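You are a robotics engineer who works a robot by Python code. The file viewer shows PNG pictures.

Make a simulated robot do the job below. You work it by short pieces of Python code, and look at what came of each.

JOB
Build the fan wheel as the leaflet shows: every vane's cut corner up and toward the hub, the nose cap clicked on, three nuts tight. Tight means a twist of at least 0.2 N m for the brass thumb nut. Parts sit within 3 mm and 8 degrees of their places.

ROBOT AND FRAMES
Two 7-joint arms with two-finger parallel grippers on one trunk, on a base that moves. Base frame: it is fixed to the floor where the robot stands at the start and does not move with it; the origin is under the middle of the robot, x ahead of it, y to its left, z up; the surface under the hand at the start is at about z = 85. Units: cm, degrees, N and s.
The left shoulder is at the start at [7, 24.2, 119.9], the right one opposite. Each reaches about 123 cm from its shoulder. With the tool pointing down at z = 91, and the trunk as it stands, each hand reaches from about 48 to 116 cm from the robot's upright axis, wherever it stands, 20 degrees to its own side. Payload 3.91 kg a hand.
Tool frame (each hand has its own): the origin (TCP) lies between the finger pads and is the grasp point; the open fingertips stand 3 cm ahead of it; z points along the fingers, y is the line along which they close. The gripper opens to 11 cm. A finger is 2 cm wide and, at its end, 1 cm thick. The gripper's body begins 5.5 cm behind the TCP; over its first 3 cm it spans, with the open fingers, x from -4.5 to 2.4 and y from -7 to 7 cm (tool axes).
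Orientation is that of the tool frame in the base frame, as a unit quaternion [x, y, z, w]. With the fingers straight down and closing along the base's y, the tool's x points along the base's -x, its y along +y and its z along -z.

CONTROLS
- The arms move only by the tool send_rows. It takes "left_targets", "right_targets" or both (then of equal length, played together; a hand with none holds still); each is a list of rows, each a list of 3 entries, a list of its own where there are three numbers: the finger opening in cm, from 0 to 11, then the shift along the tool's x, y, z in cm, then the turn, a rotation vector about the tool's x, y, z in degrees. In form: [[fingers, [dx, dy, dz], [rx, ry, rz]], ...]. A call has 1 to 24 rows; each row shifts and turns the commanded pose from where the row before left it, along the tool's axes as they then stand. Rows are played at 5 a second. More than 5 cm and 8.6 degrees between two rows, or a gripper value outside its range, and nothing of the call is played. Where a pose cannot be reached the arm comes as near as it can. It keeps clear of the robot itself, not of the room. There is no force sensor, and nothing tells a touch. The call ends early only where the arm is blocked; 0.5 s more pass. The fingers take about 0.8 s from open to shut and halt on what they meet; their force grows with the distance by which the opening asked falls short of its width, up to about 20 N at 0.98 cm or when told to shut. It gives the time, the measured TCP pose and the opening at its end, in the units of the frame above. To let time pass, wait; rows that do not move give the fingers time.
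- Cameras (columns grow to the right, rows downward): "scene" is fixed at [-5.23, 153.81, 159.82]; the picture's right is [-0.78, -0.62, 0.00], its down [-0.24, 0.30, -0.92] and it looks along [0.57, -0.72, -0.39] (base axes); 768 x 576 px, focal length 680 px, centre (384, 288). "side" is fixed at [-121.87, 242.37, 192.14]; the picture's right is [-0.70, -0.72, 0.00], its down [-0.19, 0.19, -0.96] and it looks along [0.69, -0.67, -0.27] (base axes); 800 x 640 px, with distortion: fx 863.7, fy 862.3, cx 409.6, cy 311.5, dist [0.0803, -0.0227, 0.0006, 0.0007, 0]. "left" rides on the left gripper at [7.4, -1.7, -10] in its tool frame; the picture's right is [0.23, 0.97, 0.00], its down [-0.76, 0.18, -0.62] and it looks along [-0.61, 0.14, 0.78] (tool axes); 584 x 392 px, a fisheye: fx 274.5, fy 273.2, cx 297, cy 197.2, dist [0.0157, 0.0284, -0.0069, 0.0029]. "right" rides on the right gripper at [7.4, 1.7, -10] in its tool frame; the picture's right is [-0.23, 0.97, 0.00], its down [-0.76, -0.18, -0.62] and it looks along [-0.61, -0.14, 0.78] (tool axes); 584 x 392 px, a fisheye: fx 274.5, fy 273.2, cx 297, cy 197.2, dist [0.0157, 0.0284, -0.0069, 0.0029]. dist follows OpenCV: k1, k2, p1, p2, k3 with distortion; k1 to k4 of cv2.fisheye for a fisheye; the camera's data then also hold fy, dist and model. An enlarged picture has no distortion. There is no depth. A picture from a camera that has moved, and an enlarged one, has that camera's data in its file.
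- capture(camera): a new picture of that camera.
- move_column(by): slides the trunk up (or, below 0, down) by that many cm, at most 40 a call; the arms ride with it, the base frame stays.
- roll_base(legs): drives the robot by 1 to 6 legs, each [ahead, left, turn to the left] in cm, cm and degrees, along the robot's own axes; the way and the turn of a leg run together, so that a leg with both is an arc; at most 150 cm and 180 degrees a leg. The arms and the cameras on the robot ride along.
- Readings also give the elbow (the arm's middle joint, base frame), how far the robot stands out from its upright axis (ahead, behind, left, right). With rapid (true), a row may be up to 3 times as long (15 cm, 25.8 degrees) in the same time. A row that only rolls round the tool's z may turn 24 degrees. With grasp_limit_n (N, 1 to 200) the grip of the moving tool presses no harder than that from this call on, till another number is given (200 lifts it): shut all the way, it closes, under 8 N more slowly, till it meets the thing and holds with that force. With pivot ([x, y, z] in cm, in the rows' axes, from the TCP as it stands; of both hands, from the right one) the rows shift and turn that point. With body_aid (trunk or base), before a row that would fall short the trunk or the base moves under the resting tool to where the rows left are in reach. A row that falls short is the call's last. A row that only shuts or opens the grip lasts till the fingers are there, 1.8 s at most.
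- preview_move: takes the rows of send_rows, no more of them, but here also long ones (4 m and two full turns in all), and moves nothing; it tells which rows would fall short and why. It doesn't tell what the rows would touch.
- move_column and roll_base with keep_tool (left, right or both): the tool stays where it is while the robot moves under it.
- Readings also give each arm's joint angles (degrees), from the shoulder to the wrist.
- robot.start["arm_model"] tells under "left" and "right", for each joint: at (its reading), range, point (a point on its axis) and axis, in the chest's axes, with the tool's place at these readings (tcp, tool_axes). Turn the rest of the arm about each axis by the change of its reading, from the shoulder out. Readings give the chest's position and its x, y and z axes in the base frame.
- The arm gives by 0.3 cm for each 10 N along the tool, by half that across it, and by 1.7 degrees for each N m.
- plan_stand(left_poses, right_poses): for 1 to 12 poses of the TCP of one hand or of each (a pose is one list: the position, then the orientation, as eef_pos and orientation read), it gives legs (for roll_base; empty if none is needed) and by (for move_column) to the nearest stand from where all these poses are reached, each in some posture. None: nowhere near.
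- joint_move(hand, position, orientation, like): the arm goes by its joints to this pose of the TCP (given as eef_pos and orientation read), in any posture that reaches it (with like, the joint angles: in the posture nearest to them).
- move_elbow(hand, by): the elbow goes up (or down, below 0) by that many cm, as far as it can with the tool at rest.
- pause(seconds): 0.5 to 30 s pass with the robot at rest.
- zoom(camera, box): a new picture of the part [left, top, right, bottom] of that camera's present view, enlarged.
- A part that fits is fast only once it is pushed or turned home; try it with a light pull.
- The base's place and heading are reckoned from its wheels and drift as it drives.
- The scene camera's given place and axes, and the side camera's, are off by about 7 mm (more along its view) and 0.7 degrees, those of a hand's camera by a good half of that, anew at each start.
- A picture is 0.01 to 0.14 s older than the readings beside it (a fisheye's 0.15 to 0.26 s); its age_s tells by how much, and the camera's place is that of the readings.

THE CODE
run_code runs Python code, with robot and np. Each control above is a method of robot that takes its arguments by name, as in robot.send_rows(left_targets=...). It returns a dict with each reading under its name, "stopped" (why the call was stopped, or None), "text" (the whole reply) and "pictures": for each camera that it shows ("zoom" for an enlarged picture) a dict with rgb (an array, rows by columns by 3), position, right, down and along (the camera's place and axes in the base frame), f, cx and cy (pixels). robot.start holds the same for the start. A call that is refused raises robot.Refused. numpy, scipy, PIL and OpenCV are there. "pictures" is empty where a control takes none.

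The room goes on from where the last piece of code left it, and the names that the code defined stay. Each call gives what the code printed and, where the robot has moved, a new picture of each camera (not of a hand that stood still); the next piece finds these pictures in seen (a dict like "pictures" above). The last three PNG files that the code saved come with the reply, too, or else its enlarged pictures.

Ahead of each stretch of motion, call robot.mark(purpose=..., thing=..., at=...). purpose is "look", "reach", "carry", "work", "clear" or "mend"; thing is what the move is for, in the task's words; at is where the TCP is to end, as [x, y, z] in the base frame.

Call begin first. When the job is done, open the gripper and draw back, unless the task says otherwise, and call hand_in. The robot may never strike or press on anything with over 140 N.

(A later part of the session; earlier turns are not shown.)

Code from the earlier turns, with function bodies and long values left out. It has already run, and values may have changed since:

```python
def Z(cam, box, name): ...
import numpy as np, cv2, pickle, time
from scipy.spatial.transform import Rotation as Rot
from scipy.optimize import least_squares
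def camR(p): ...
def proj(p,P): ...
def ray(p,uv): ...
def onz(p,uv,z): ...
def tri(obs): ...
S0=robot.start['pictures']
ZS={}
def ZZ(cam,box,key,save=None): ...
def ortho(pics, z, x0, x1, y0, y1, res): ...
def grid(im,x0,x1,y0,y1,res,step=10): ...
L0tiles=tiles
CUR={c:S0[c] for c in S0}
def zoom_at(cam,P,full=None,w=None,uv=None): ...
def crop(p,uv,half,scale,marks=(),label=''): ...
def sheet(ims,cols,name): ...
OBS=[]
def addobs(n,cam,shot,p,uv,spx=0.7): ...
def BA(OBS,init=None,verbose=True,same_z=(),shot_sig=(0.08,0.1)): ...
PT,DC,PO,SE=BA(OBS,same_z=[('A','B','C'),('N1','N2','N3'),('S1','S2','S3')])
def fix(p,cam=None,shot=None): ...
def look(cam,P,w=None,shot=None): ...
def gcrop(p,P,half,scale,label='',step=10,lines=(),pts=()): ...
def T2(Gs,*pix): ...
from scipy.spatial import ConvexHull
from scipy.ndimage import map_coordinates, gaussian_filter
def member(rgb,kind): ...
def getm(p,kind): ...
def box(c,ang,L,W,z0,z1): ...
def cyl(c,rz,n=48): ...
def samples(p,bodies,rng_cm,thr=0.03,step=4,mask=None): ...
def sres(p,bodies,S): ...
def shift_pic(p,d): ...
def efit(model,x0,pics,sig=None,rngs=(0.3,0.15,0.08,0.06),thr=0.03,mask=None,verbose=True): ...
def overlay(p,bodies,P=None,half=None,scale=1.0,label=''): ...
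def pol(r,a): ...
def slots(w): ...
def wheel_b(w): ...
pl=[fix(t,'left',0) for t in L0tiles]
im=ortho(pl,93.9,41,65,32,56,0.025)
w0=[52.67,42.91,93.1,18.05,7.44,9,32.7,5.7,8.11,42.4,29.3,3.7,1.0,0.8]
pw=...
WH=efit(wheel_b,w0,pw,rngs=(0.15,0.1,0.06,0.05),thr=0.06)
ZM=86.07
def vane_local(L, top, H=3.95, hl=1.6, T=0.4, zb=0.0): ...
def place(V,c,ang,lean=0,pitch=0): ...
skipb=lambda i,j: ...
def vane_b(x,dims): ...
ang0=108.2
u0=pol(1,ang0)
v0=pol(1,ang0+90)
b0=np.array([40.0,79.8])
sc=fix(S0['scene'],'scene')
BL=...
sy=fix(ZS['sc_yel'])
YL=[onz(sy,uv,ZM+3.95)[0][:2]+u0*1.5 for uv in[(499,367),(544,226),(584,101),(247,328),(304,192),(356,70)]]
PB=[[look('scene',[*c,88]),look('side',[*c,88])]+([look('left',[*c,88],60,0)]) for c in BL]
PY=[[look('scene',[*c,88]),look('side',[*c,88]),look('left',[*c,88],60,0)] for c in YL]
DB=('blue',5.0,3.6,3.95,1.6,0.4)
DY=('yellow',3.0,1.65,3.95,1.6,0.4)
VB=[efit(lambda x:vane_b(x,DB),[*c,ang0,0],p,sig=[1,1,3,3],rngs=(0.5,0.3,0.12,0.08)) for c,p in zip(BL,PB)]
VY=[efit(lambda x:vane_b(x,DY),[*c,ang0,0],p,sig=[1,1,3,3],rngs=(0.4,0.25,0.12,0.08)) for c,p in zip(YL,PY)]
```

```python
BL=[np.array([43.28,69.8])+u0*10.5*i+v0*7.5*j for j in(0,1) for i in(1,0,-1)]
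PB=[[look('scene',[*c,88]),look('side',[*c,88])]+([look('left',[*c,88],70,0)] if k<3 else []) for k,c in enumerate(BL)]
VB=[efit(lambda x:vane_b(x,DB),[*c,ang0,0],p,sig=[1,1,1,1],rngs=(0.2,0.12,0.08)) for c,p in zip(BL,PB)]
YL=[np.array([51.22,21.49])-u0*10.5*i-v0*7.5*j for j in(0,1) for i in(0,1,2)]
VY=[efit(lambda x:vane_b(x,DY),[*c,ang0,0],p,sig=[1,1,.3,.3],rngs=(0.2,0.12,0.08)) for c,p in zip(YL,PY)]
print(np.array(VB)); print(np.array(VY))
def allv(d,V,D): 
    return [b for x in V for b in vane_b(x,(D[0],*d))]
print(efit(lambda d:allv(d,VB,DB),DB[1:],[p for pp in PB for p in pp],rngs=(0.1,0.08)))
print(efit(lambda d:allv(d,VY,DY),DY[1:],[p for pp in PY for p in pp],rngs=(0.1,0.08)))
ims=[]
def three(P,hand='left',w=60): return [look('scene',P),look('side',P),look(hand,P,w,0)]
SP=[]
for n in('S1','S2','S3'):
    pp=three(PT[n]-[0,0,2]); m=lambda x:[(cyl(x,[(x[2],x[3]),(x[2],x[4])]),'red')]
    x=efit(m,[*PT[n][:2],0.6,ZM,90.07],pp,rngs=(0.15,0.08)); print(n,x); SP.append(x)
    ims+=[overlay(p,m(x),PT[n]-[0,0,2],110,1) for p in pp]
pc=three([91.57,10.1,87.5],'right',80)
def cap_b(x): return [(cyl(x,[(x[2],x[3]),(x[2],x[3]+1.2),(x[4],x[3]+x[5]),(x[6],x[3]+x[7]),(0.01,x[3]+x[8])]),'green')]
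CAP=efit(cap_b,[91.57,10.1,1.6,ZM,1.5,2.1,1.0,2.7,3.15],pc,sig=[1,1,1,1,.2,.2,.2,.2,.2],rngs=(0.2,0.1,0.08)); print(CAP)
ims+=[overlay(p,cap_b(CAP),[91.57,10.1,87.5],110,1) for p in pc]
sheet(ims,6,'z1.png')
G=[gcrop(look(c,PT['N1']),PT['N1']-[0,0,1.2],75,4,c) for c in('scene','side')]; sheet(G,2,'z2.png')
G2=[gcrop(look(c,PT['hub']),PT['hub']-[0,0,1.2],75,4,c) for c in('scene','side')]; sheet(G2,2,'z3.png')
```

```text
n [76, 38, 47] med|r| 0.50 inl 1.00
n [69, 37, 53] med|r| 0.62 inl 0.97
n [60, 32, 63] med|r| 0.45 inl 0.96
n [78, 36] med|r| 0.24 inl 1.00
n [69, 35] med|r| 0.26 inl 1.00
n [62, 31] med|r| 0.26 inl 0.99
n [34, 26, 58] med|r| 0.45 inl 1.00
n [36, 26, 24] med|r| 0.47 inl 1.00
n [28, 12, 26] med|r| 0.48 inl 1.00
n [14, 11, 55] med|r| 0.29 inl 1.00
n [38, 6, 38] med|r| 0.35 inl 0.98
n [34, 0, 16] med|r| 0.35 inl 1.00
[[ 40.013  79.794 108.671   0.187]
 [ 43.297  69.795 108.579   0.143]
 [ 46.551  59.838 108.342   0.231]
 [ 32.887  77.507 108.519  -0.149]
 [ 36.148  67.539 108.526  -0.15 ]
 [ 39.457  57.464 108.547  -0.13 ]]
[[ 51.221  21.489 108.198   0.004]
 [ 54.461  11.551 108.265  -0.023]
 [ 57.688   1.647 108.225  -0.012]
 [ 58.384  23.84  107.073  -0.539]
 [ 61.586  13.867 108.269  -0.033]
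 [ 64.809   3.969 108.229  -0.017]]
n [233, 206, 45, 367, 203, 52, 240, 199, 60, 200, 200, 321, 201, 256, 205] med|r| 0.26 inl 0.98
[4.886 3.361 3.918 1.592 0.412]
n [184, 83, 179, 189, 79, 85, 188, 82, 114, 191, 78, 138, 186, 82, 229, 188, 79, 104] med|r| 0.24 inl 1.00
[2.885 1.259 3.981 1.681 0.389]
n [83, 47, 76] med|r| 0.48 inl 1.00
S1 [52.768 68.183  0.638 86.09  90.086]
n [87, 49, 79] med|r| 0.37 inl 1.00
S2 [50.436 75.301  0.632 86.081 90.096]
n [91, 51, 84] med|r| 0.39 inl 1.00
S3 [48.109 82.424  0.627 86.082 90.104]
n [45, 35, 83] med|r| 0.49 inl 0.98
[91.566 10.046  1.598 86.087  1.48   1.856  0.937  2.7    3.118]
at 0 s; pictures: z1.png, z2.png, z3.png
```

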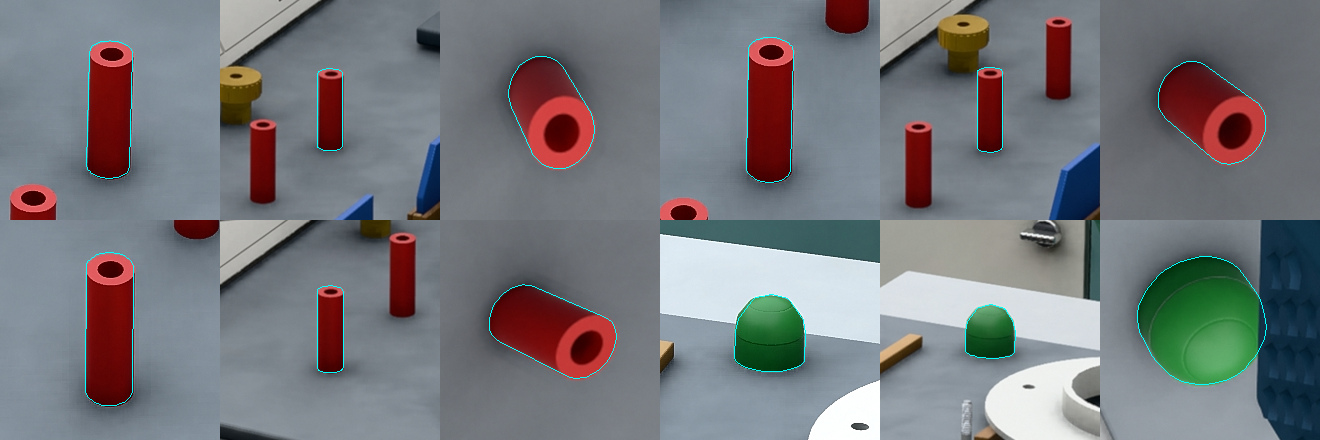

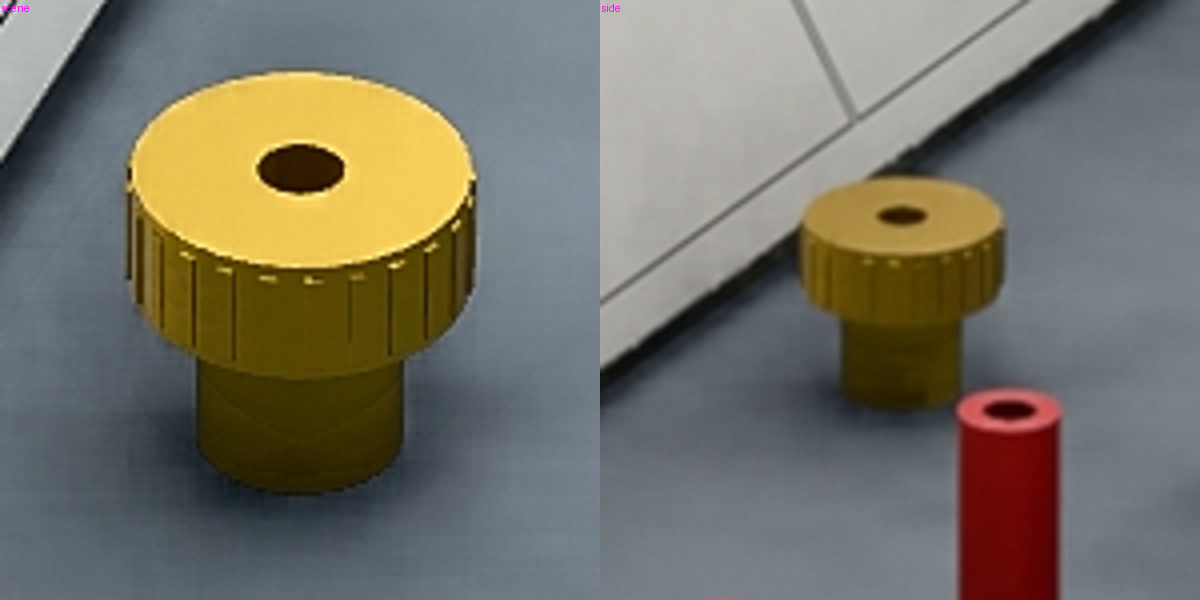

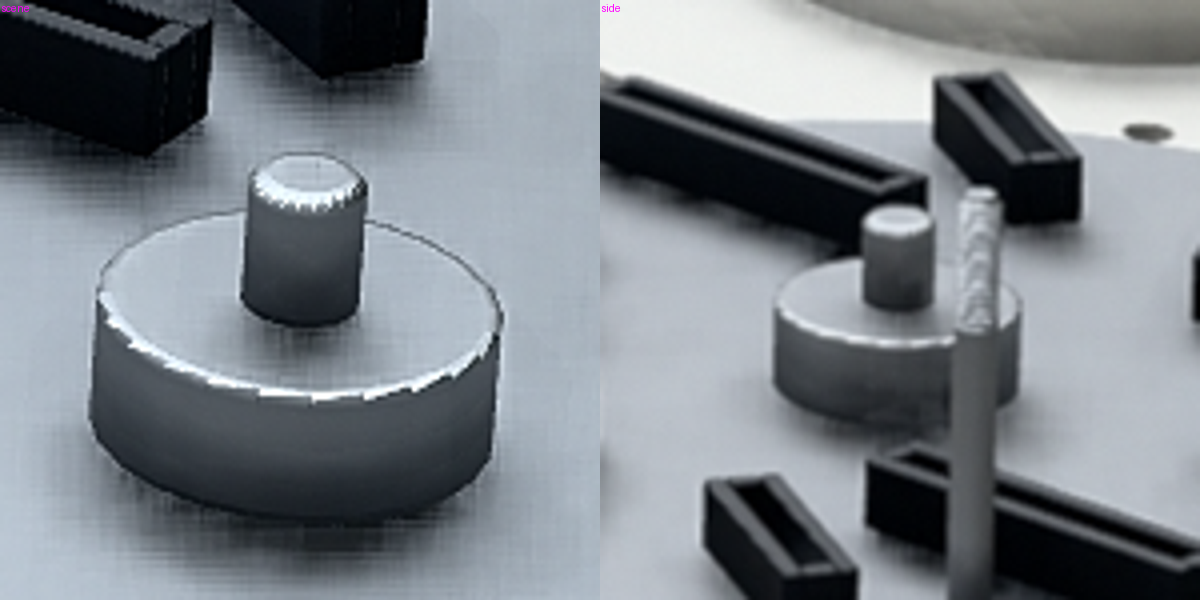

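```python
ZM=86.08; DB=('blue',4.92,3.38,3.94,1.6,0.4); DY=('yellow',2.92,1.3,3.94,1.6,0.4)
st=robot.start
def pose_of(r,h): return np.array(r[h+'_eef_pos'],float),Rot.from_quat(r[h+'_orientation']).as_matrix()
pL,RL=pose_of(st,'left'); pR,RR=pose_of(st,'right')
def fing_lines(p,R,w):
    L=[]
    for s in(-1,1):
        L.append(np.array([[-1,s*w/2,3],[1,s*w/2,3],[1,s*(w/2+1),3],[-1,s*(w/2+1),3],[-1,s*w/2,3]])@R.T+p)
        L.append(np.array([[0,s*w/2,3],[0,s*w/2,0],[1,s*w/2,0],[-1,s*w/2,0]])@R.T+p)
    return L
a=look('scene',pL+[0,0,2],w=150); gcrop(a,pL+[0,0,2],380,1.3,lines=fing_lines(pL,RL,11)).save('z1.png')
ims=[]
for h,(p,R) in(('left',(pL,RL)),('right',(pR,RR))):
    for s in(-1,1):
        P=p+R@[0,s*5.8,1]; a=look(h,P,130,0); ims.append(gcrop(a,P,290,1,h,lines=fing_lines(p,R,11)))
sheet(ims,2,'z2.png')
a=look('side',pL+[0,0,2],w=100); gcrop(a,pL+[0,0,2],320,1.3,lines=fing_lines(pL,RL,11)).save('z3.png')
```

```text
at 0 s; pictures: z1.png, z2.png, z3.png
```

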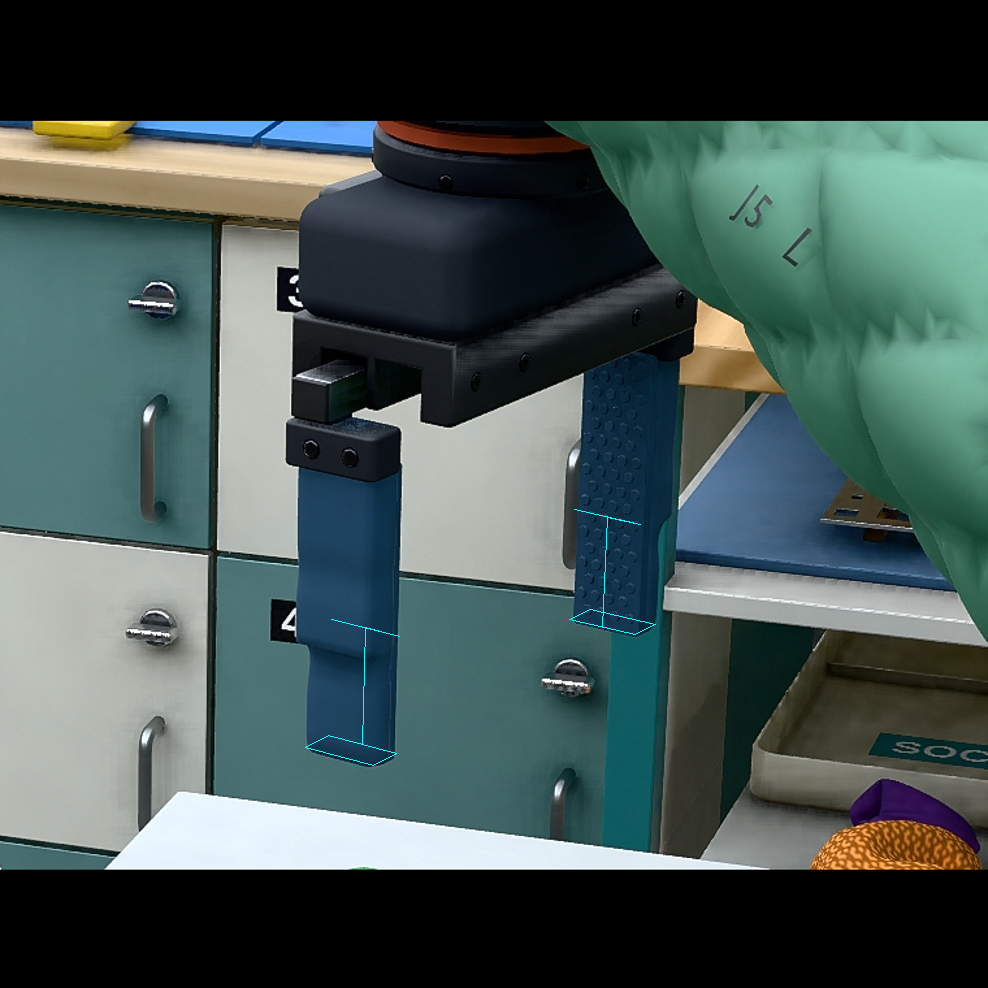

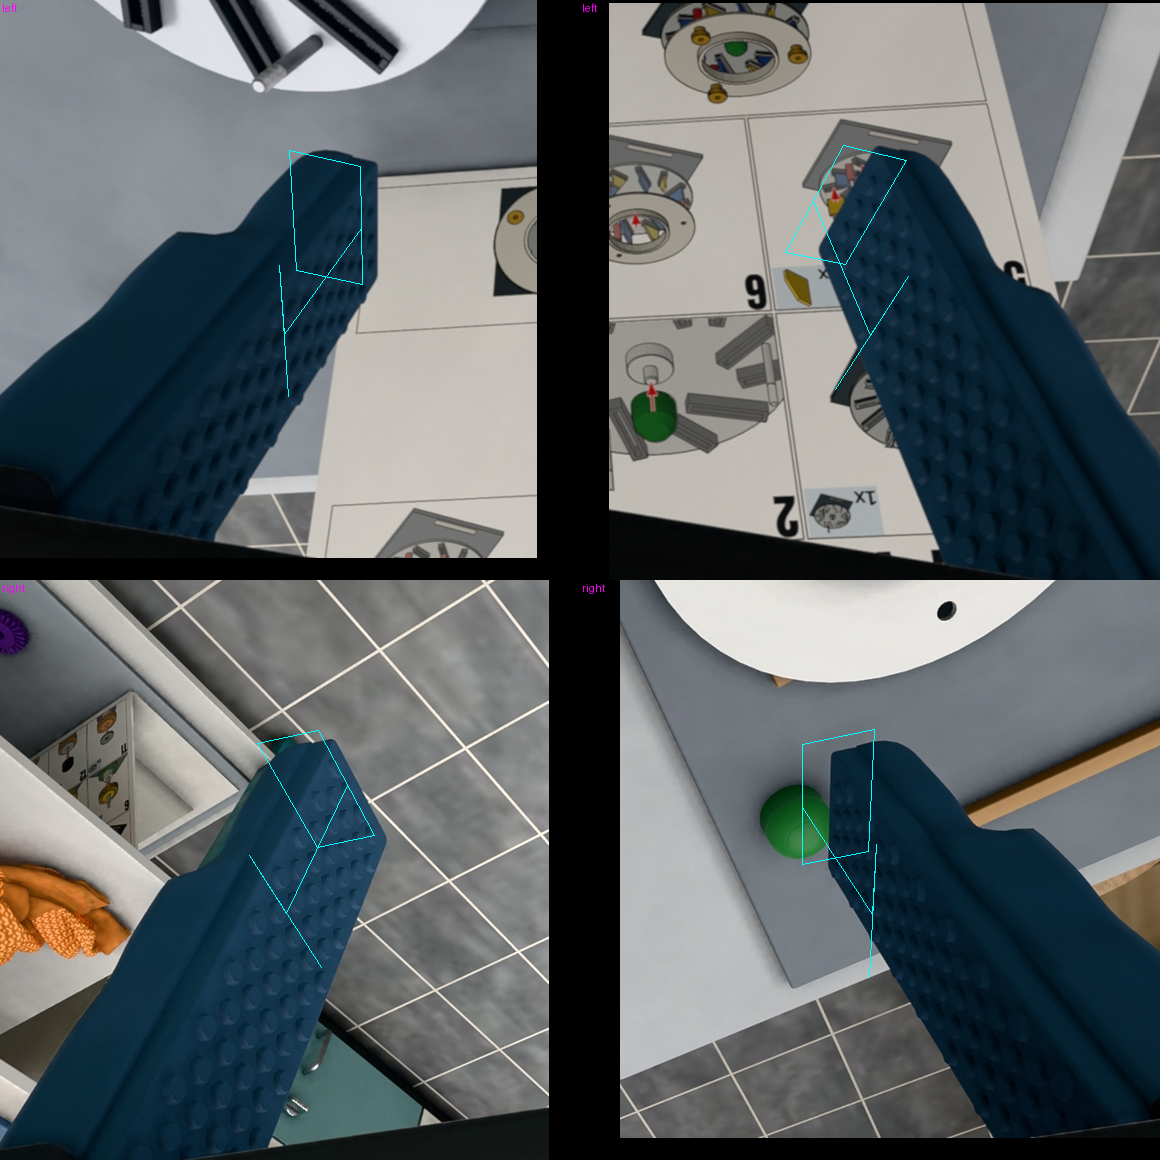

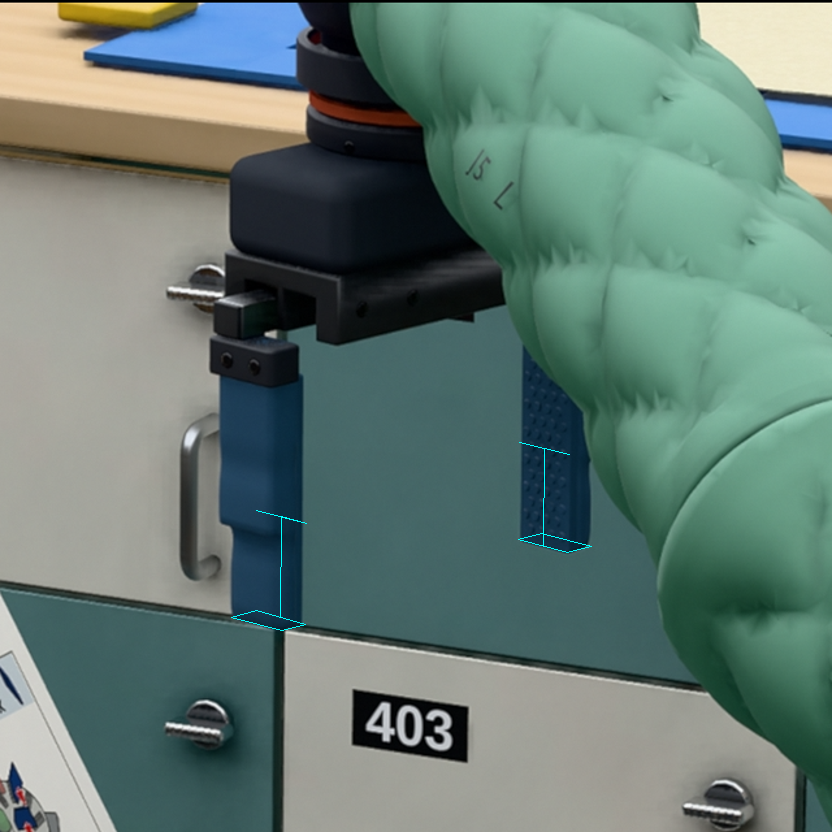

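```python
ims=[]; FZ={}
for h,(p,R) in(('left',(pL,RL)),('right',(pR,RR))):
    for s in(-1,1):
        P=p+R@[0,s*5.9,2.2]; a=look(h,P,80,0); FZ[h,s]=a
        a2=dict(a); a2['rgb']=(255*(a['rgb']/255.)**0.6).astype(np.uint8)
        ims.append(gcrop(a2,P,280,1,h))
sheet(ims,2,'z1.png'); FG=ims
# leaflet corners
g=[fix(S0[c],c) for c in('scene','side')]
for n,a,b in[('TL',(253.5,326.5),(318.5,350)),('TR',(355.5,244.5),(386,317.5)),('BL',(344,481),(362,440)),('BR',(420,364.5),(425,394.5))]:
    print(n,tri([(g[0],a),(g[1],b)]))
H=np.array([PT[n] for n in('H1','H2','H3')]); rc=H.mean(0); rn=np.cross(H[1]-H[0],H[2]-H[0]); rn/=np.linalg.norm(rn); print(rc,rn,np.degrees(np.arccos(rn[2])))
def circ(c,n,r,dz=0,k=64):
    a=np.cross(n,[1,0,0]); a/=np.linalg.norm(a); b=np.cross(n,a); t=np.linspace(0,2*np.pi,k+1)
    return c+dz*np.array(n)+r*(np.outer(np.cos(t),a)+np.outer(np.sin(t),b))
Ls=[circ(rc,rn,10.3),circ(rc,rn,10.3,-0.3),circ(rc,rn,5.1),circ(rc,rn,5.1,1.5),circ(rc,rn,4.6,1.5)]
gcrop(fix(ZS['sc_ring']),rc,280,2,lines=Ls).save('z2.png')
gcrop(fix(ZS['r_ring'],'right',0),rc,280,2,lines=Ls).save('z3.png')
```

```text
TL (array([ 70.205,  90.436, 112.994]), [0.032282419758734415, 0.032282419758784424])
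TR (array([ 83.88 ,  50.128, 112.455]), [0.10220458173073292, 0.10220458173076509])
BL (array([56.553, 85.62 , 87.053]), [0.0008001715628314412, 0.0008001715628480604])
BR (array([69.102, 46.304, 87.415]), [0.2384476299690052, 0.2384476299690073])
[74.498 13.724 86.951] [-0.043 -0.016  0.999] 2.6143067733129426
at 0 s; pictures: z1.png, z2.png, z3.png
```

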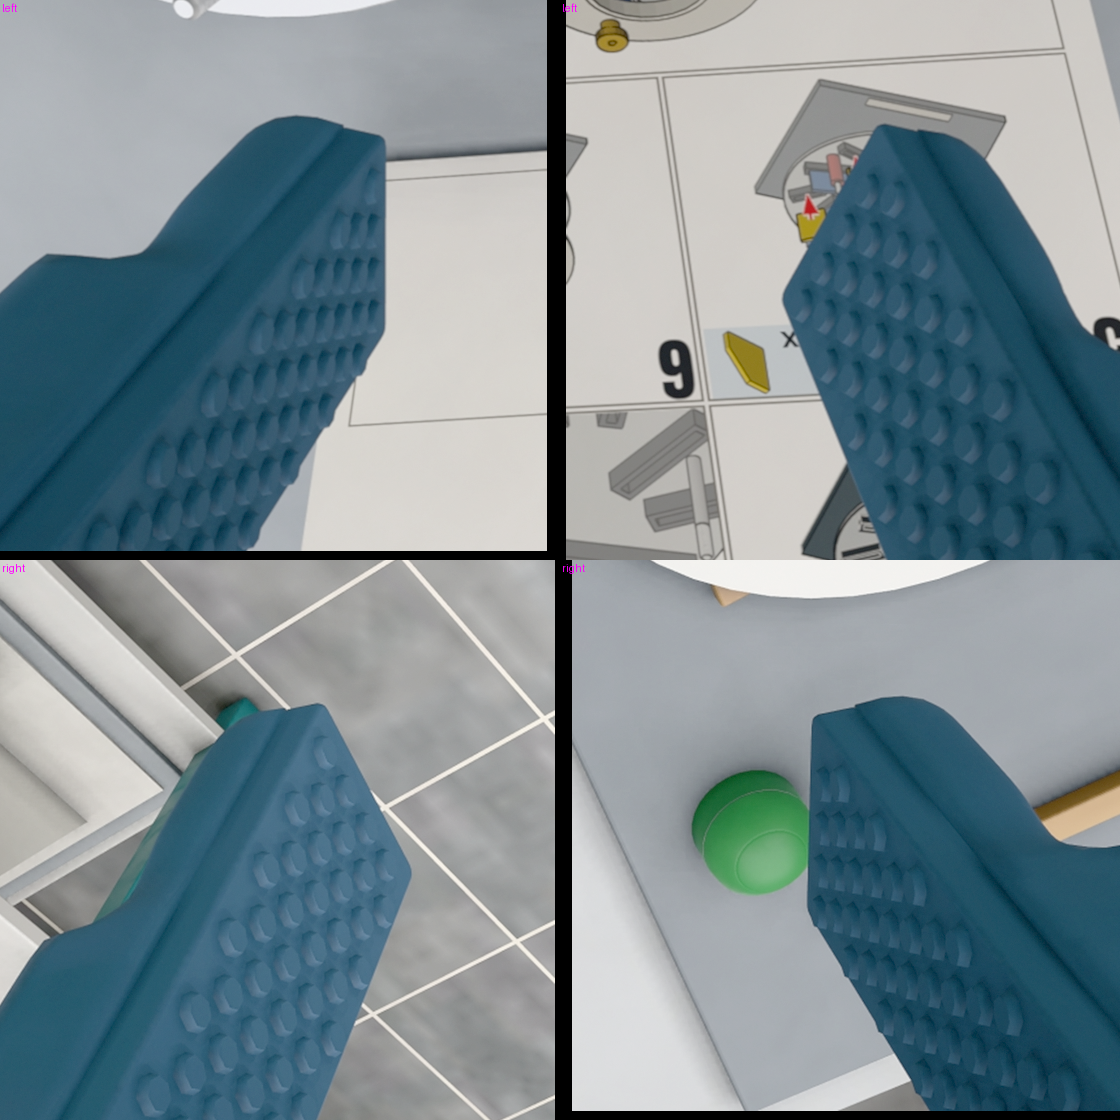

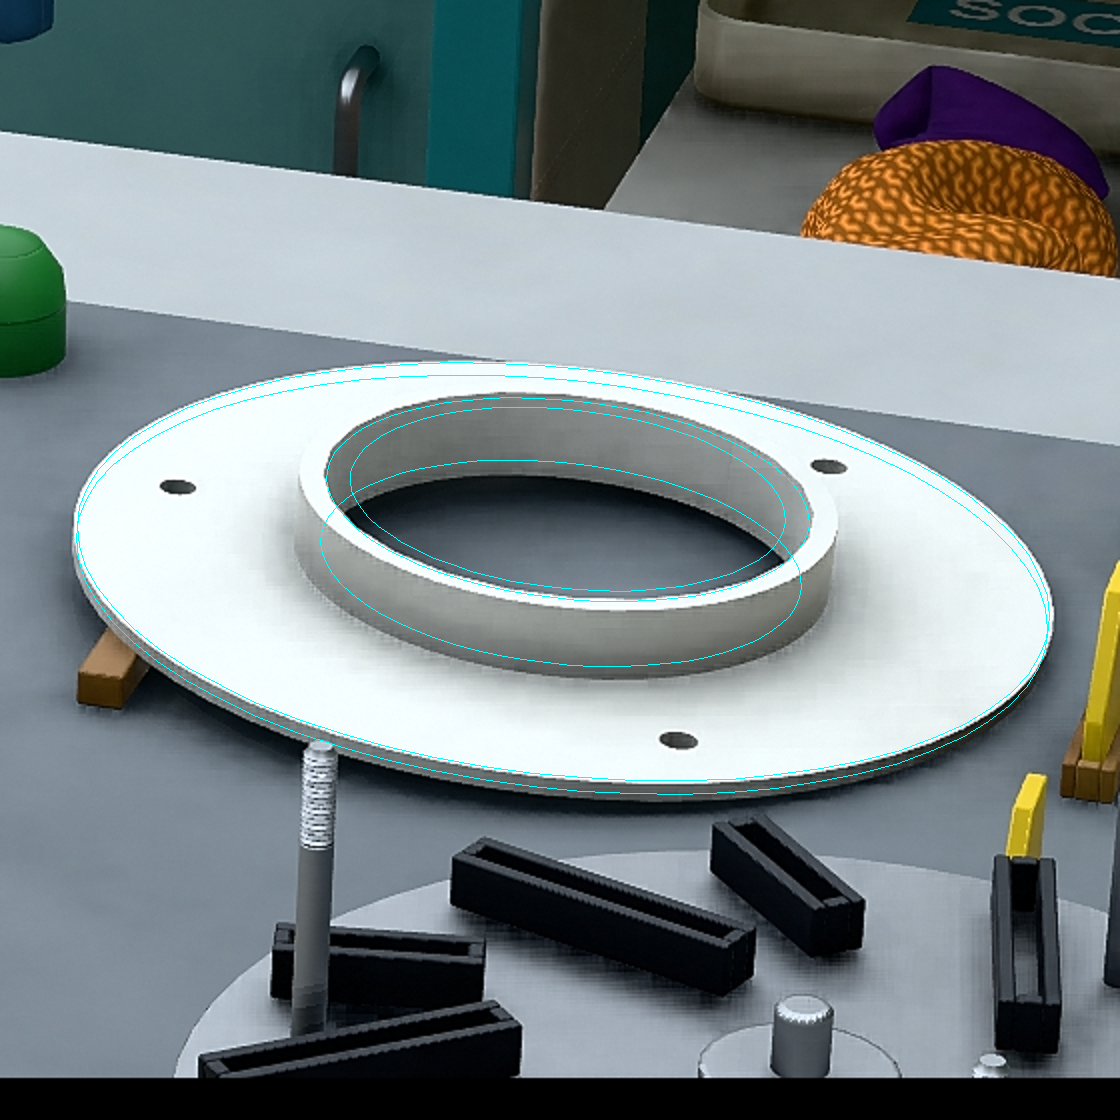

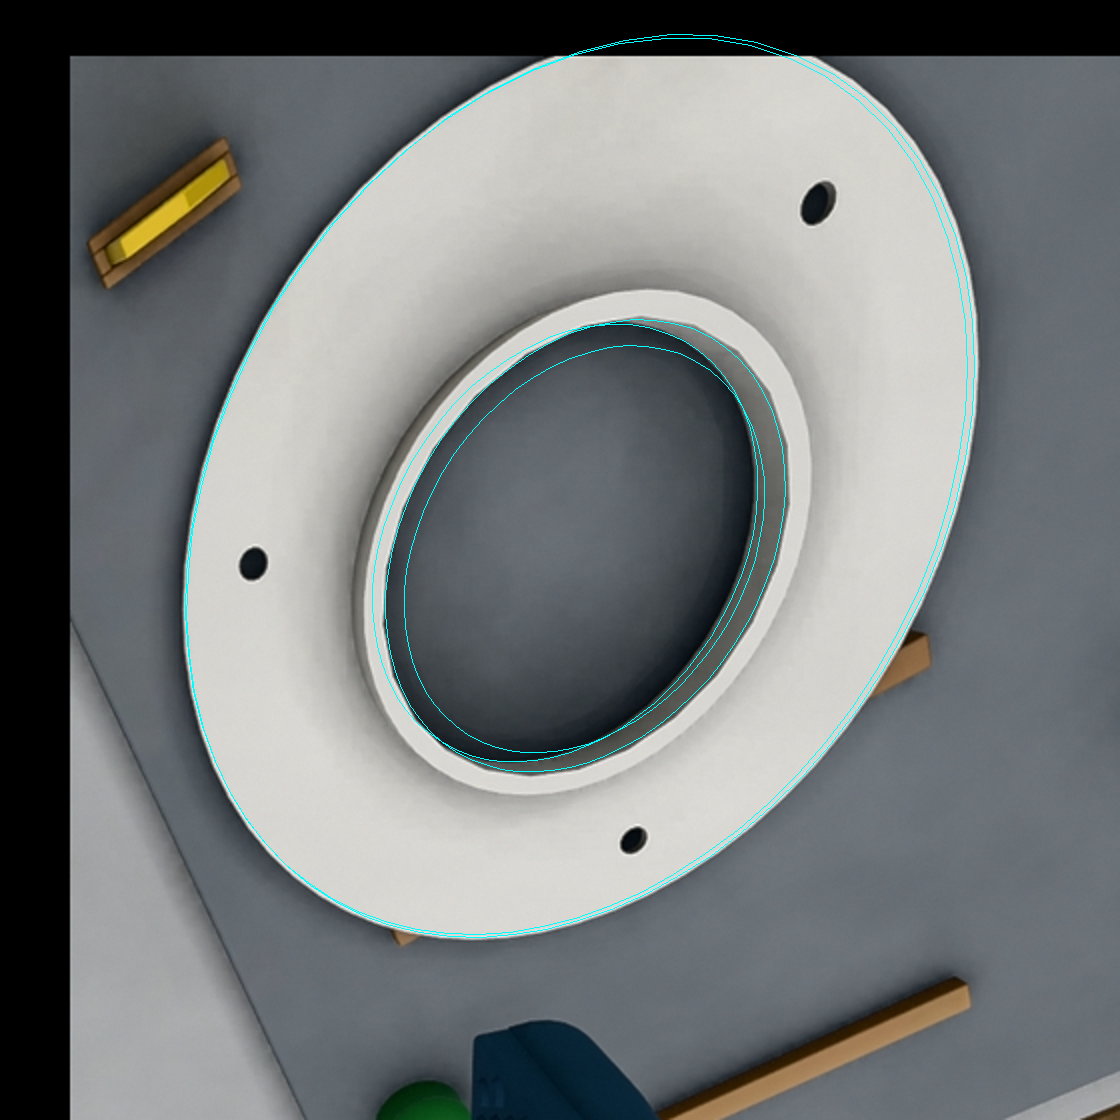

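```python
def T4(p,R): T=np.eye(4); T[:3,:3]=R; T[:3,3]=p; return T
def dT(d): return T4(d[:3],Rot.from_rotvec(np.radians(d[3:6])).as_matrix())
def inv(T): return T4(-T[:3,:3].T@T[:3,3],T[:3,:3].T)
def logT(T): return np.r_[T[:3,3],np.degrees(Rot.from_matrix(T[:3,:3]).as_rotvec())]
def picT(p): return T4(np.array(p['position'],float),camR(p))
def setT(p,T):
    q=dict(p); q['position']=T[:3,3].copy(); q['right'],q['down'],q['along']=T[:3,:3].T; return q
def orth(R): U,S,V=np.linalg.svd(np.array(R,float)); return U@V
X0={h:inv(T4(*pose_of(st,h)))@picT(S0[h]) for h in('left','right')}
for h in X0: print(h,X0[h])
FOBS=[]
for g,h,s,pts in zip(FG,('left','left','right','right'),(-1,1,-1,1),[((385,137),(385,331)),((320,123),(222,298)),((322,143),(412,312)),((253,157),(247,350))]):
    for sx,p in zip((1,-1),pts):
        FOBS.append((h,s,sx,11.0,ray(g.pic,g.back(*p))[0]@camR(g.pic)))
names=sorted(PT); 
def res0(x):
    D={c:x[6*i:6*i+6] for i,c in enumerate(['scene','side','left','right'])}
    E={'left':x[24:30],'right':x[30:36]}; a,yo,zt=x[36:39]; P=dict(zip(names,x[39:].reshape(-1,3)))
    T={c:picT(S0[c])@dT(D[c]) for c in('scene','side')}; X={h:X0[h]@dT(D[h]) for h in E}
    for h in E: T[h]=T4(*pose_of(st,h))@dT(E[h])@X[h]
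    r=[]
    for n,cam,s,d,sig in OBS:
        q=(P[n]-T[cam][:3,3])@T[cam][:3,:3]; r+=list((q/np.linalg.norm(q)-d)/sig)
    for h,s,sx,w,d in FOBS:
        q=(np.array([sx*a,s*(w/2+yo),zt])-X[h][:3,3])@X[h][:3,:3]; r+=list((q/np.linalg.norm(q)-d)/1e-3)
    for c in D: r+=list(D[c]/(0.6 if c in('scene','side') else 0.35))
    for h in E: r+=list(E[h][:3]/0.08)+list(E[h][3:]/0.12)
    r+=[(a-1)/.05,(yo-0.03)/.04,(zt-3)/.05]
    for g in [('A','B','C'),('N1','N2','N3'),('S1','S2','S3')]: r+=[(P[n][2]-P[g[0]][2])/.01 for n in g[1:]]
    return np.array(r)
s=least_squares(res0,np.r_[np.zeros(36),1,0,3,np.ravel([PT[n] for n in names])]); x=s.x
print(x[:36].reshape(-1,6),x[36:39],s.cost)
P2=dict(zip(names,x[39:].reshape(-1,3)))
for n in names: print(n,P2[n]-PT[n])
XH={h:X0[h]@dT(x[12+6*i:18+6*i]) for i,h in enumerate(('left','right'))}
for h in XH: print(XH[h])
# rigid map model frame -> base frame
A=np.array([PT[n] for n in names]); B=np.array([P2[n] for n in names])
Rr=Rot.align_vectors(B-B.mean(0),A-A.mean(0))[0].as_matrix(); TBM=T4(B.mean(0)-Rr@A.mean(0),Rr); print(logT(TBM))
```

```text
left [[ 0.228 -0.762 -0.606  7.483]
 [ 0.974  0.18   0.14  -1.655]
 [ 0.002 -0.622  0.783 -9.805]
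 [ 0.     0.     0.     1.   ]]
right [[ -0.226  -0.762  -0.607   7.36 ]
 [  0.974  -0.177  -0.141   1.88 ]
 [  0.     -0.623   0.782 -10.069]
 [  0.      0.      0.      1.   ]]
[[ 0.473 -0.158  1.321 -0.139  0.058  0.035]
 [-0.28   0.191 -0.384  0.057  0.524 -0.233]
 [-0.079  0.161  0.213  0.126  0.175 -0.603]
 [-0.438 -0.193  0.076 -0.361 -0.104 -0.129]
 [ 0.036  0.018  0.003  0.     0.019 -0.034]
 [-0.031 -0.004 -0.011 -0.024 -0.041  0.069]] [0.956 0.049 2.992] 13.805367194850486
A [ 0.177 -0.342 -0.213]
B [ 0.171 -0.39  -0.213]
C [ 0.154 -0.354 -0.212]
Cb [ 0.142 -0.35  -0.215]
H1 [ 0.171 -0.35  -0.224]
H2 [ 0.164 -0.384 -0.229]
H3 [ 0.164 -0.371 -0.207]
N1 [ 0.143 -0.303 -0.238]
N2 [ 0.186 -0.457 -0.238]
N3 [ 0.169 -0.335 -0.238]
S1 [ 0.138 -0.306 -0.229]
S2 [ 0.131 -0.292 -0.229]
S3 [ 0.124 -0.278 -0.228]
hub [ 0.162 -0.361 -0.218]
[[ 0.238 -0.761 -0.603  7.213]
 [ 0.971  0.19   0.143 -1.673]
 [ 0.006 -0.62   0.785 -9.739]
 [ 0.     0.     0.     1.   ]]
[[-0.225 -0.759 -0.611  7.56 ]
 [ 0.974 -0.173 -0.143  1.477]
 [ 0.003 -0.628  0.778 -9.889]
 [ 0.     0.     0.     1.   ]]
[ 0.122 -0.394 -0.179 -0.014  0.032  0.023]
at 0 s; pictures: none, as the robot has not moved
```

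```python
FL=np.diag([1.,-1,-1])
def Tof(s):
    return T4(np.array(s[:3],float),Rot.from_rotvec(np.radians([s[4],s[5],0])).as_matrix()@Rot.from_euler('z',s[3],degrees=True).as_matrix()@FL)
def sof(T,near=180):
    R=T[:3,:3]@FL; z=R[:,2]; ax=np.cross([0,0,1],z); n=np.linalg.norm(ax)
    rv=ax/n*np.arctan2(n,z[2]) if n>1e-9 else np.zeros(3)
    Q=Rot.from_rotvec(-rv).as_matrix()@R; psi=np.degrees(np.arctan2(Q[1,0],Q[0,0])); psi+=360*np.round((near-psi)/360)
    return np.r_[T[:3,3],psi,np.degrees(rv[:2])]
def S6(p,psi,t=(0,0)): return np.r_[np.array(p,float)[:3],psi,t]
def m2b(P): return TBM[:3,:3]@np.array(P,float)+TBM[:3,3]
CMD={h:sof(T4(*pose_of(st,h))) for h in('left','right')}
GRIP={'left':11.0,'right':11.0}; LAST=st; LOG=[]
def plan(s0,wps,vmax=22.,wmax=40.,acc=35.,vend=None,slow=()):
    """wps: list of (state, blend radius cm). returns states at 5 Hz"""
    P=[np.array(s0,float)]+[np.array(w[0],float) for w in wps]; rad=[0]+[w[1] for w in wps]
    k=vmax/wmax
    def dist(a,b): d=b-a; return max(np.linalg.norm(d[:3]),k*np.linalg.norm(d[3:]))
    D=[P[0]]
    def line(a,b):
        n=max(2,int(dist(a,b)/0.02)); D.extend(a+(b-a)*t for t in np.linspace(0,1,n)[1:])
    cur=P[0]
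    for i in range(1,len(P)):
        if i==len(P)-1 or rad[i]<=0: line(cur,P[i]); cur=P[i]; continue
        ra=rad[i] if np.isscalar(rad[i]) else None
        la=dist(cur,P[i]); lb=dist(P[i],P[i+1]); lbm=lb*(0.5 if (i+1<len(P)-1 and rad[i+1]>0) else 1)
        a=P[i]+(cur-P[i])*min(1,ra/max(la,1e-9)); b=P[i]+(P[i+1]-P[i])*min(ra,lbm)/max(lb,1e-9)
        line(cur,a); n=max(3,int((dist(a,P[i])+dist(P[i],b))/0.02))
        D.extend((1-t)**2*a+2*t*(1-t)*P[i]+t*t*b for t in np.linspace(0,1,n)[1:]); cur=b
    D=np.array(D); d=np.diff(D,axis=0); ds=np.maximum(np.linalg.norm(d[:,:3],axis=1),k*np.linalg.norm(d[:,3:],axis=1))
    keep=np.r_[True,ds>1e-9]; D=D[keep]; ds=ds[ds>1e-9]
    if len(ds)==0: return [D[0]]
    s=np.r_[0,np.cumsum(ds)]; v=np.full(len(s),vmax)
    for end,L,vv in slow: v[(s<=L) if end==0 else (s>=s[-1]-L)]=vv
    v[0]=v[-1]=0.3
    for i in range(1,len(s)): v[i]=min(v[i],np.sqrt(v[i-1]**2+2*acc*ds[i-1]))
    for i in range(len(s)-2,-1,-1): v[i]=min(v[i],np.sqrt(v[i+1]**2+2*acc*ds[i]))
    t=np.r_[0,np.cumsum(2*ds/(v[1:]+v[:-1]))]; n=max(1,int(np.ceil(t[-1]/0.2)))
    tt=np.linspace(0,t[-1],n+1)[1:]
    return list(np.array([np.interp(tt,t,D[:,j]) for j in range(6)]).T)
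def rows_of(s0,states,grips):
    rows=[]; Tp=Tof(s0)
    for s,g in zip(states,grips):
        T=Tof(s); d=logT(inv(Tp)@T); rows.append([float(g),[float(v) for v in d[:3]],[float(v) for v in d[3:]]]); Tp=T
    return rows
SHOTN=[0]
def report(r):
    for h in('left','right'):
        m=sof(T4(*pose_of(r,h)),CMD[h][3])
        print(h,'meas',m,'-cmd',m-CMD[h],'w',r[h+'_grip_width'],'J',r[h+'_joint angles'])
    print('t',r['t'],'stopped',r['stopped'],'chest',r['chest position'])
def run(left=None,right=None,preview=False,quiet=False,**kw):
    """each: (states, grips)"""
    global LAST
    A={h:v for h,v in(('left',left),('right',right)) if v is not None}
    n=max(len(v[0]) for v in A.values()); R={}; SS={}
    for h,(S,g) in A.items():
        g=list(g) if np.ndim(g) else [g]*len(S)
        S=list(S)+[S[-1]]*(n-len(S)); g=g+[g[-1]]*(n-len(g)); R[h]=rows_of(CMD[h],S,g); SS[h]=(S,g)
    if preview:
        k=max(1,int(np.ceil(n/24))); idx=list(range(k-1,n,k)); idx+=([n-1] if idx[-1]!=n-1 else []); idx=idx[-24:]
        r=robot.preview_move(**{h+'_targets':rows_of(CMD[h],[SS[h][0][i] for i in idx],[SS[h][1][i] for i in idx]) for h in R}); print(n,'rows:',r['text']); return r
    nb=int(np.ceil(n/24)); cuts=[int(round(n*i/nb)) for i in range(nb+1)]
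    for a,b in zip(cuts[:-1],cuts[1:]):
        r=robot.send_rows(**{h+'_targets':R[h][a:b] for h in R},**kw); LAST=r
        for h in R: CMD[h]=np.array(SS[h][0][b-1]); GRIP[h]=SS[h][1][b-1]
        LOG.append(({h:CMD[h].copy() for h in CMD},{k:v for k,v in r.items() if k!='pictures'}))
        if r['stopped']: print('STOPPED',r['text']); break
    SHOTN[0]+=1
    if not quiet: print(n,'rows'); report(r)
    return r
capb=m2b([CAP[0],CAP[1],ZM]); print(capb)
tgt=S6(capb+[0,0,8.4],195)
S=plan(CMD['right'],[(tgt+[0,0,9,0,0,0],9),(tgt,0)])
run(right=(S,5.0),preview=True)
robot.mark(purpose='reach',thing='nose cap',at=list(capb+[0,0,3.35]))
r=run(right=(S,5.0)); print(r['text']); print(r['pictures'].keys())
```

```text
[91.733  9.709 85.847]
12 rows: every row is in reach
12 rows
left meas [ 53.17   61.69  123.48  180.115  -0.115   0.229] -cmd [ 0.03   0.03  -0.06   0.    -0.115  0.114] w 11.01 J [26.4, 91.0, 0.3, 114.4, 102.4, -113.6, 26.8]
right meas [ 91.69    9.56   94.3   195.061   0.045  -0.341] -cmd [-0.043 -0.149  0.053  0.061  0.045 -0.341] w 4.97 J [85.2, 11.0, -88.3, 68.4, -95.3, 88.3, -137.7]
t 3.8 stopped None chest [0.96, 0.47, 119.69]
t: 3.8
left_eef_pos: [53.17, 61.69, 123.48]
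left_orientation: [-0.001, 1.0, -0.001, -0.002]
left_grip_width: 11.01
left_joint angles: [26.4, 91.0, 0.3, 114.4, 102.4, -113.6, 26.8]
left_elbow: [9.77, 78.36, 122.21]
right_eef_pos: [91.69, 9.56, 94.3]
right_orientation: [-0.131, 0.991, 0.0, 0.003]
right_grip_width: 4.97
right_joint angles: [85.2, 11.0, -88.3, 68.4, -95.3, 88.3, -137.7]
right_elbow: [60.54, -30.92, 115.57]
right joints allow a turn about the tool's z of: [310.0, -30.0]
trunk travel left (down, up): [-64.4, 29.6]
robot x, y, heading: [0.06, -0.11, 0.0]
stands out: [97.3, 27.0, 86.8, 38.7]
chest position: [0.96, 0.47, 119.69]
chest axes: [[1.0, -0.0001, -0.0088], [0.0, 1.0, -0.0048], [0.0088, 0.0048, 1.0]]
dict_keys([])
at 4 s; pictures: scene, right, side
```

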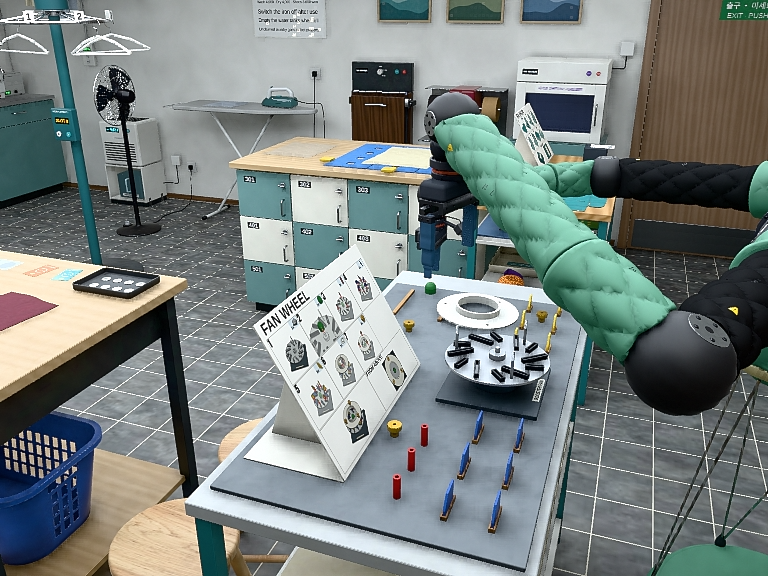

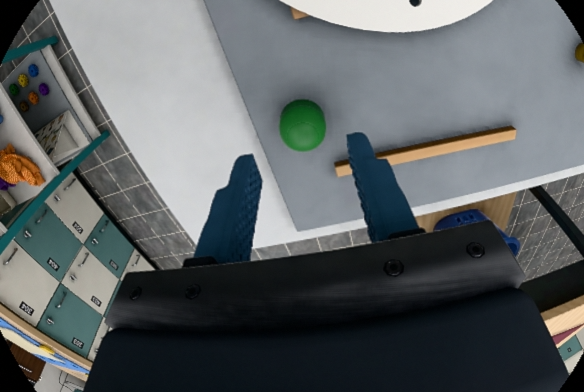

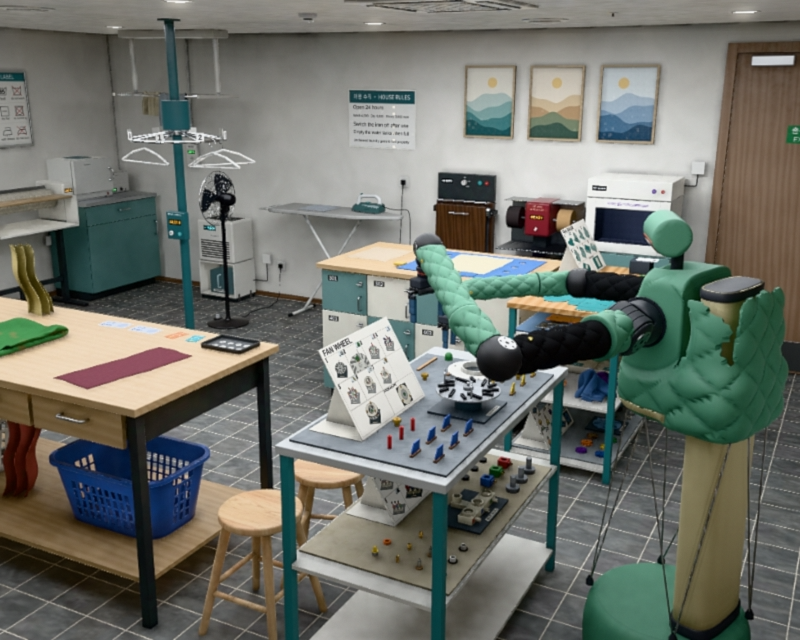

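```python
for c in seen: CUR[c]=seen[c]
print(inv(T4(*pose_of(LAST,'right')))@picT(seen['right']))
def tz(h,P,w=90):
    """zoom on a tool-frame point; pose is given in the tool frame"""
    full=setT(CUR[h],XH[h]); q=zoom_at(h,P,full=full,w=w); q=setT(q,XH[h]); q['cam']=h; return q
def toW(q,Tt): return setT(q,Tt@picT(q))
def Tmt_read(h,r=None): return inv(TBM)@T4(*pose_of(r or LAST,h))
def xf(T,P): return np.array(P,float)@T[:3,:3].T+T[:3,3]
Tm=Tmt_read('right')
q=tz('right',xf(inv(Tm),[CAP[0],CAP[1],87.5]),100); qw=toW(q,Tm)
c2=efit(cap_b,CAP,[qw],sig=[1,1,0,1,0,0,0,0,0],rngs=(0.3,0.1,0.05)); print(c2[:4]-CAP[:4])
c3=efit(cap_b,CAP,[qw],sig=[1,1,0,0,0,0,0,0,0],rngs=(0.3,0.1,0.05)); print(c3[:4]-CAP[:4])
f=[tz('right',[0,s*2.9,2.4],80) for s in(-1,1)]
I3=np.eye(3)
def fpts(w): return np.array([[sx*0.956,s*(w/2+0.049),2.992] for s in(-1,1) for sx in(1,-1)])
ims=[overlay(qw,cap_b(c2),scale=0.8)]+[gcrop(p,[0,s*2.9,2.4],234,1,pts=fpts(5.0)) for p,s in zip(f,(-1,1))]
sheet(ims,3,'z1.png')
sc=look('scene',[91.6,10,90]); gcrop(sc,[91.6,10,90],150,3,lines=fing_lines(Tm[:3,3],Tm[:3,:3],5.0)).save('z2.png')
```

```text
[[ -0.228  -0.761  -0.607   7.338]
 [  0.974  -0.178  -0.142   1.827]
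 [  0.001  -0.624   0.782 -10.035]
 [  0.      0.      0.      1.   ]]
n [211] med|r| 0.53 inl 0.86
[-0.094 -0.082  0.     0.291]
n [174] med|r| 0.50 inl 0.79
[-0.001 -0.073  0.     0.   ]
at 4 s; pictures: z1.png, z2.png
```

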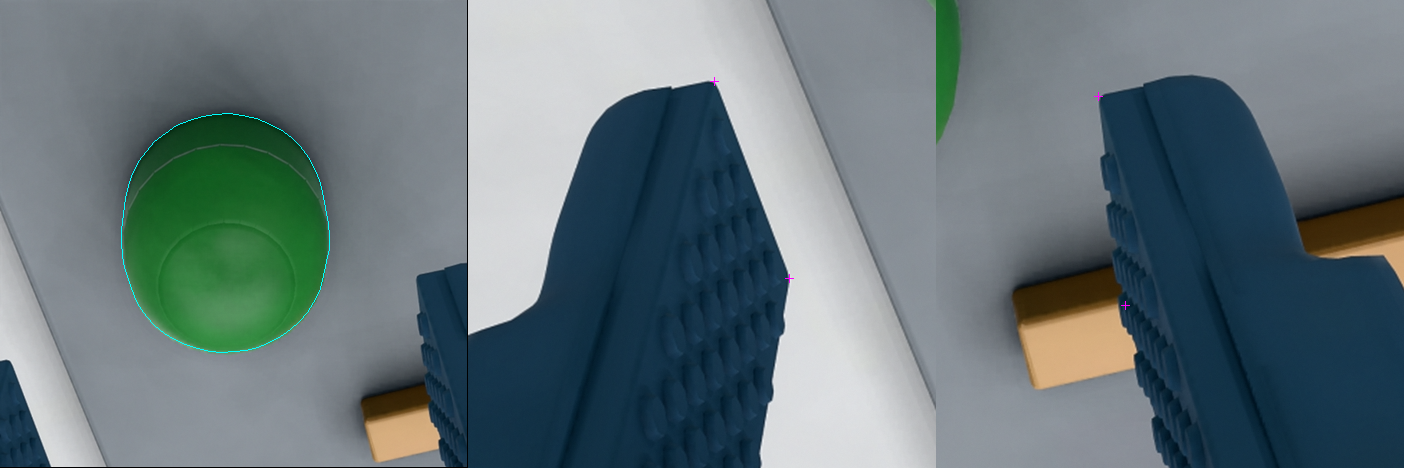

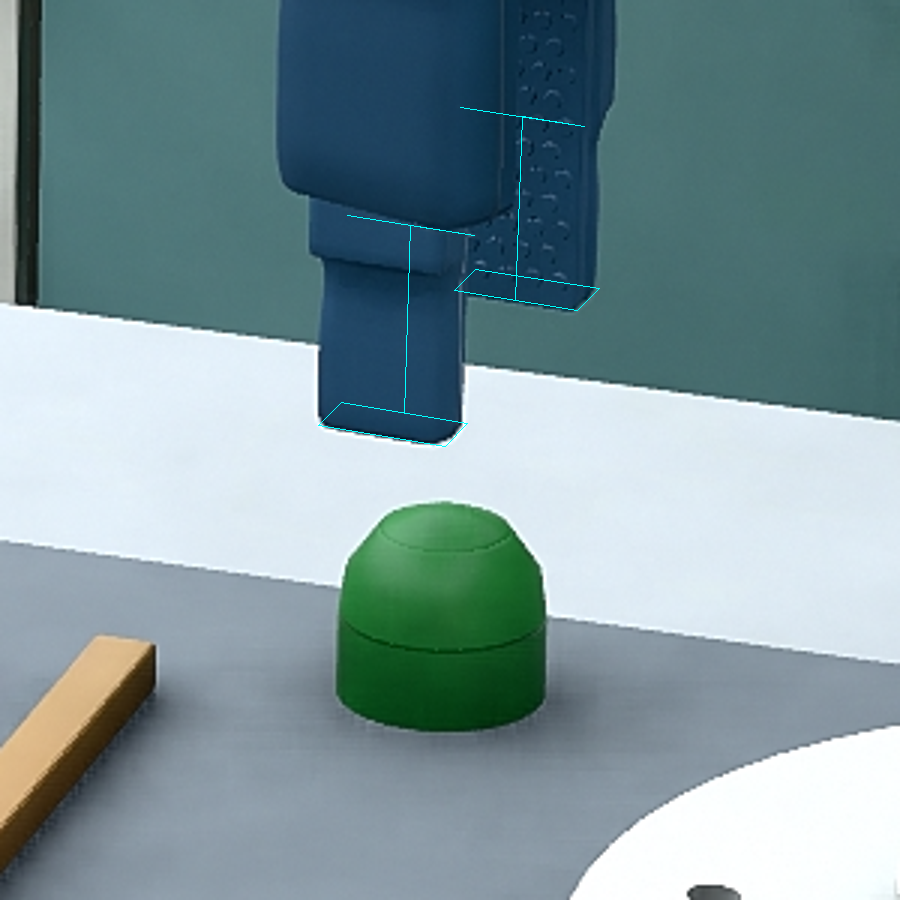

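```python
def meas(h): return sof(T4(*pose_of(LAST,h)),CMD[h][3])
def err(h): return meas(h)-CMD[h]
def hold(h,g,n=1,**kw): return run(**{h:([CMD[h].copy()]*n,g)},**kw)
want=S6(m2b([c3[0],c3[1],ZM])+[0,0,3.35],195)
tgt=want-err('right')
S=plan(CMD['right'],[(tgt,0)],vmax=10,acc=20)
r=run(right=(S+[tgt],[5.0]*len(S)+[0.0]))
```

```text
code21:38: RuntimeWarning: divide by zero encountered in divide
  t=np.r_[0,np.cumsum(2*ds/(v[1:]+v[:-1]))]; n=max(1,int(np.ceil(t[-1]/0.2)))
Traceback (most recent call last):
  File "code23", line 7, in <module>
    S=plan(CMD['right'],[(tgt,0)],vmax=10,acc=20)
  File "code21", line 38, in plan
    t=np.r_[0,np.cumsum(2*ds/(v[1:]+v[:-1]))]; n=max(1,int(np.ceil(t[-1]/0.2)))
                                                       ~~~^^^^^^^^^^^^^^^^^^^^
OverflowError: cannot convert float infinity to integer
at 4 s; pictures: none, as the robot has not moved
```

```python
_plan=plan
def plan(s0,wps,vmax=22.,wmax=40.,acc=35.,slow=()): return _plan(s0,wps,float(vmax),float(wmax),float(acc),None,slow)
S=plan(CMD['right'],[(tgt,0)],vmax=10,acc=20)
r=run(right=(S+[tgt],[5.0]*len(S)+[0.0]))
```

```text
6 rows
left meas [ 53.17   61.69  123.48  180.115  -0.      0.229] -cmd [ 0.03   0.03  -0.06   0.    -0.     0.115] w 11.01 J [26.3, 91.1, 0.4, 114.4, 102.4, -113.5, 26.8]
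right meas [ 91.73    9.69   89.24  195.061   0.197   0.257] -cmd [-0.045 -0.096  0.097  0.121  0.242 -0.084] w 3.09 J [82.5, 10.4, -89.6, 66.8, -96.5, 85.7, -138.5]
t 6.1 stopped None chest [0.96, 0.47, 119.69]
at 6 s; pictures: scene, right, side
```

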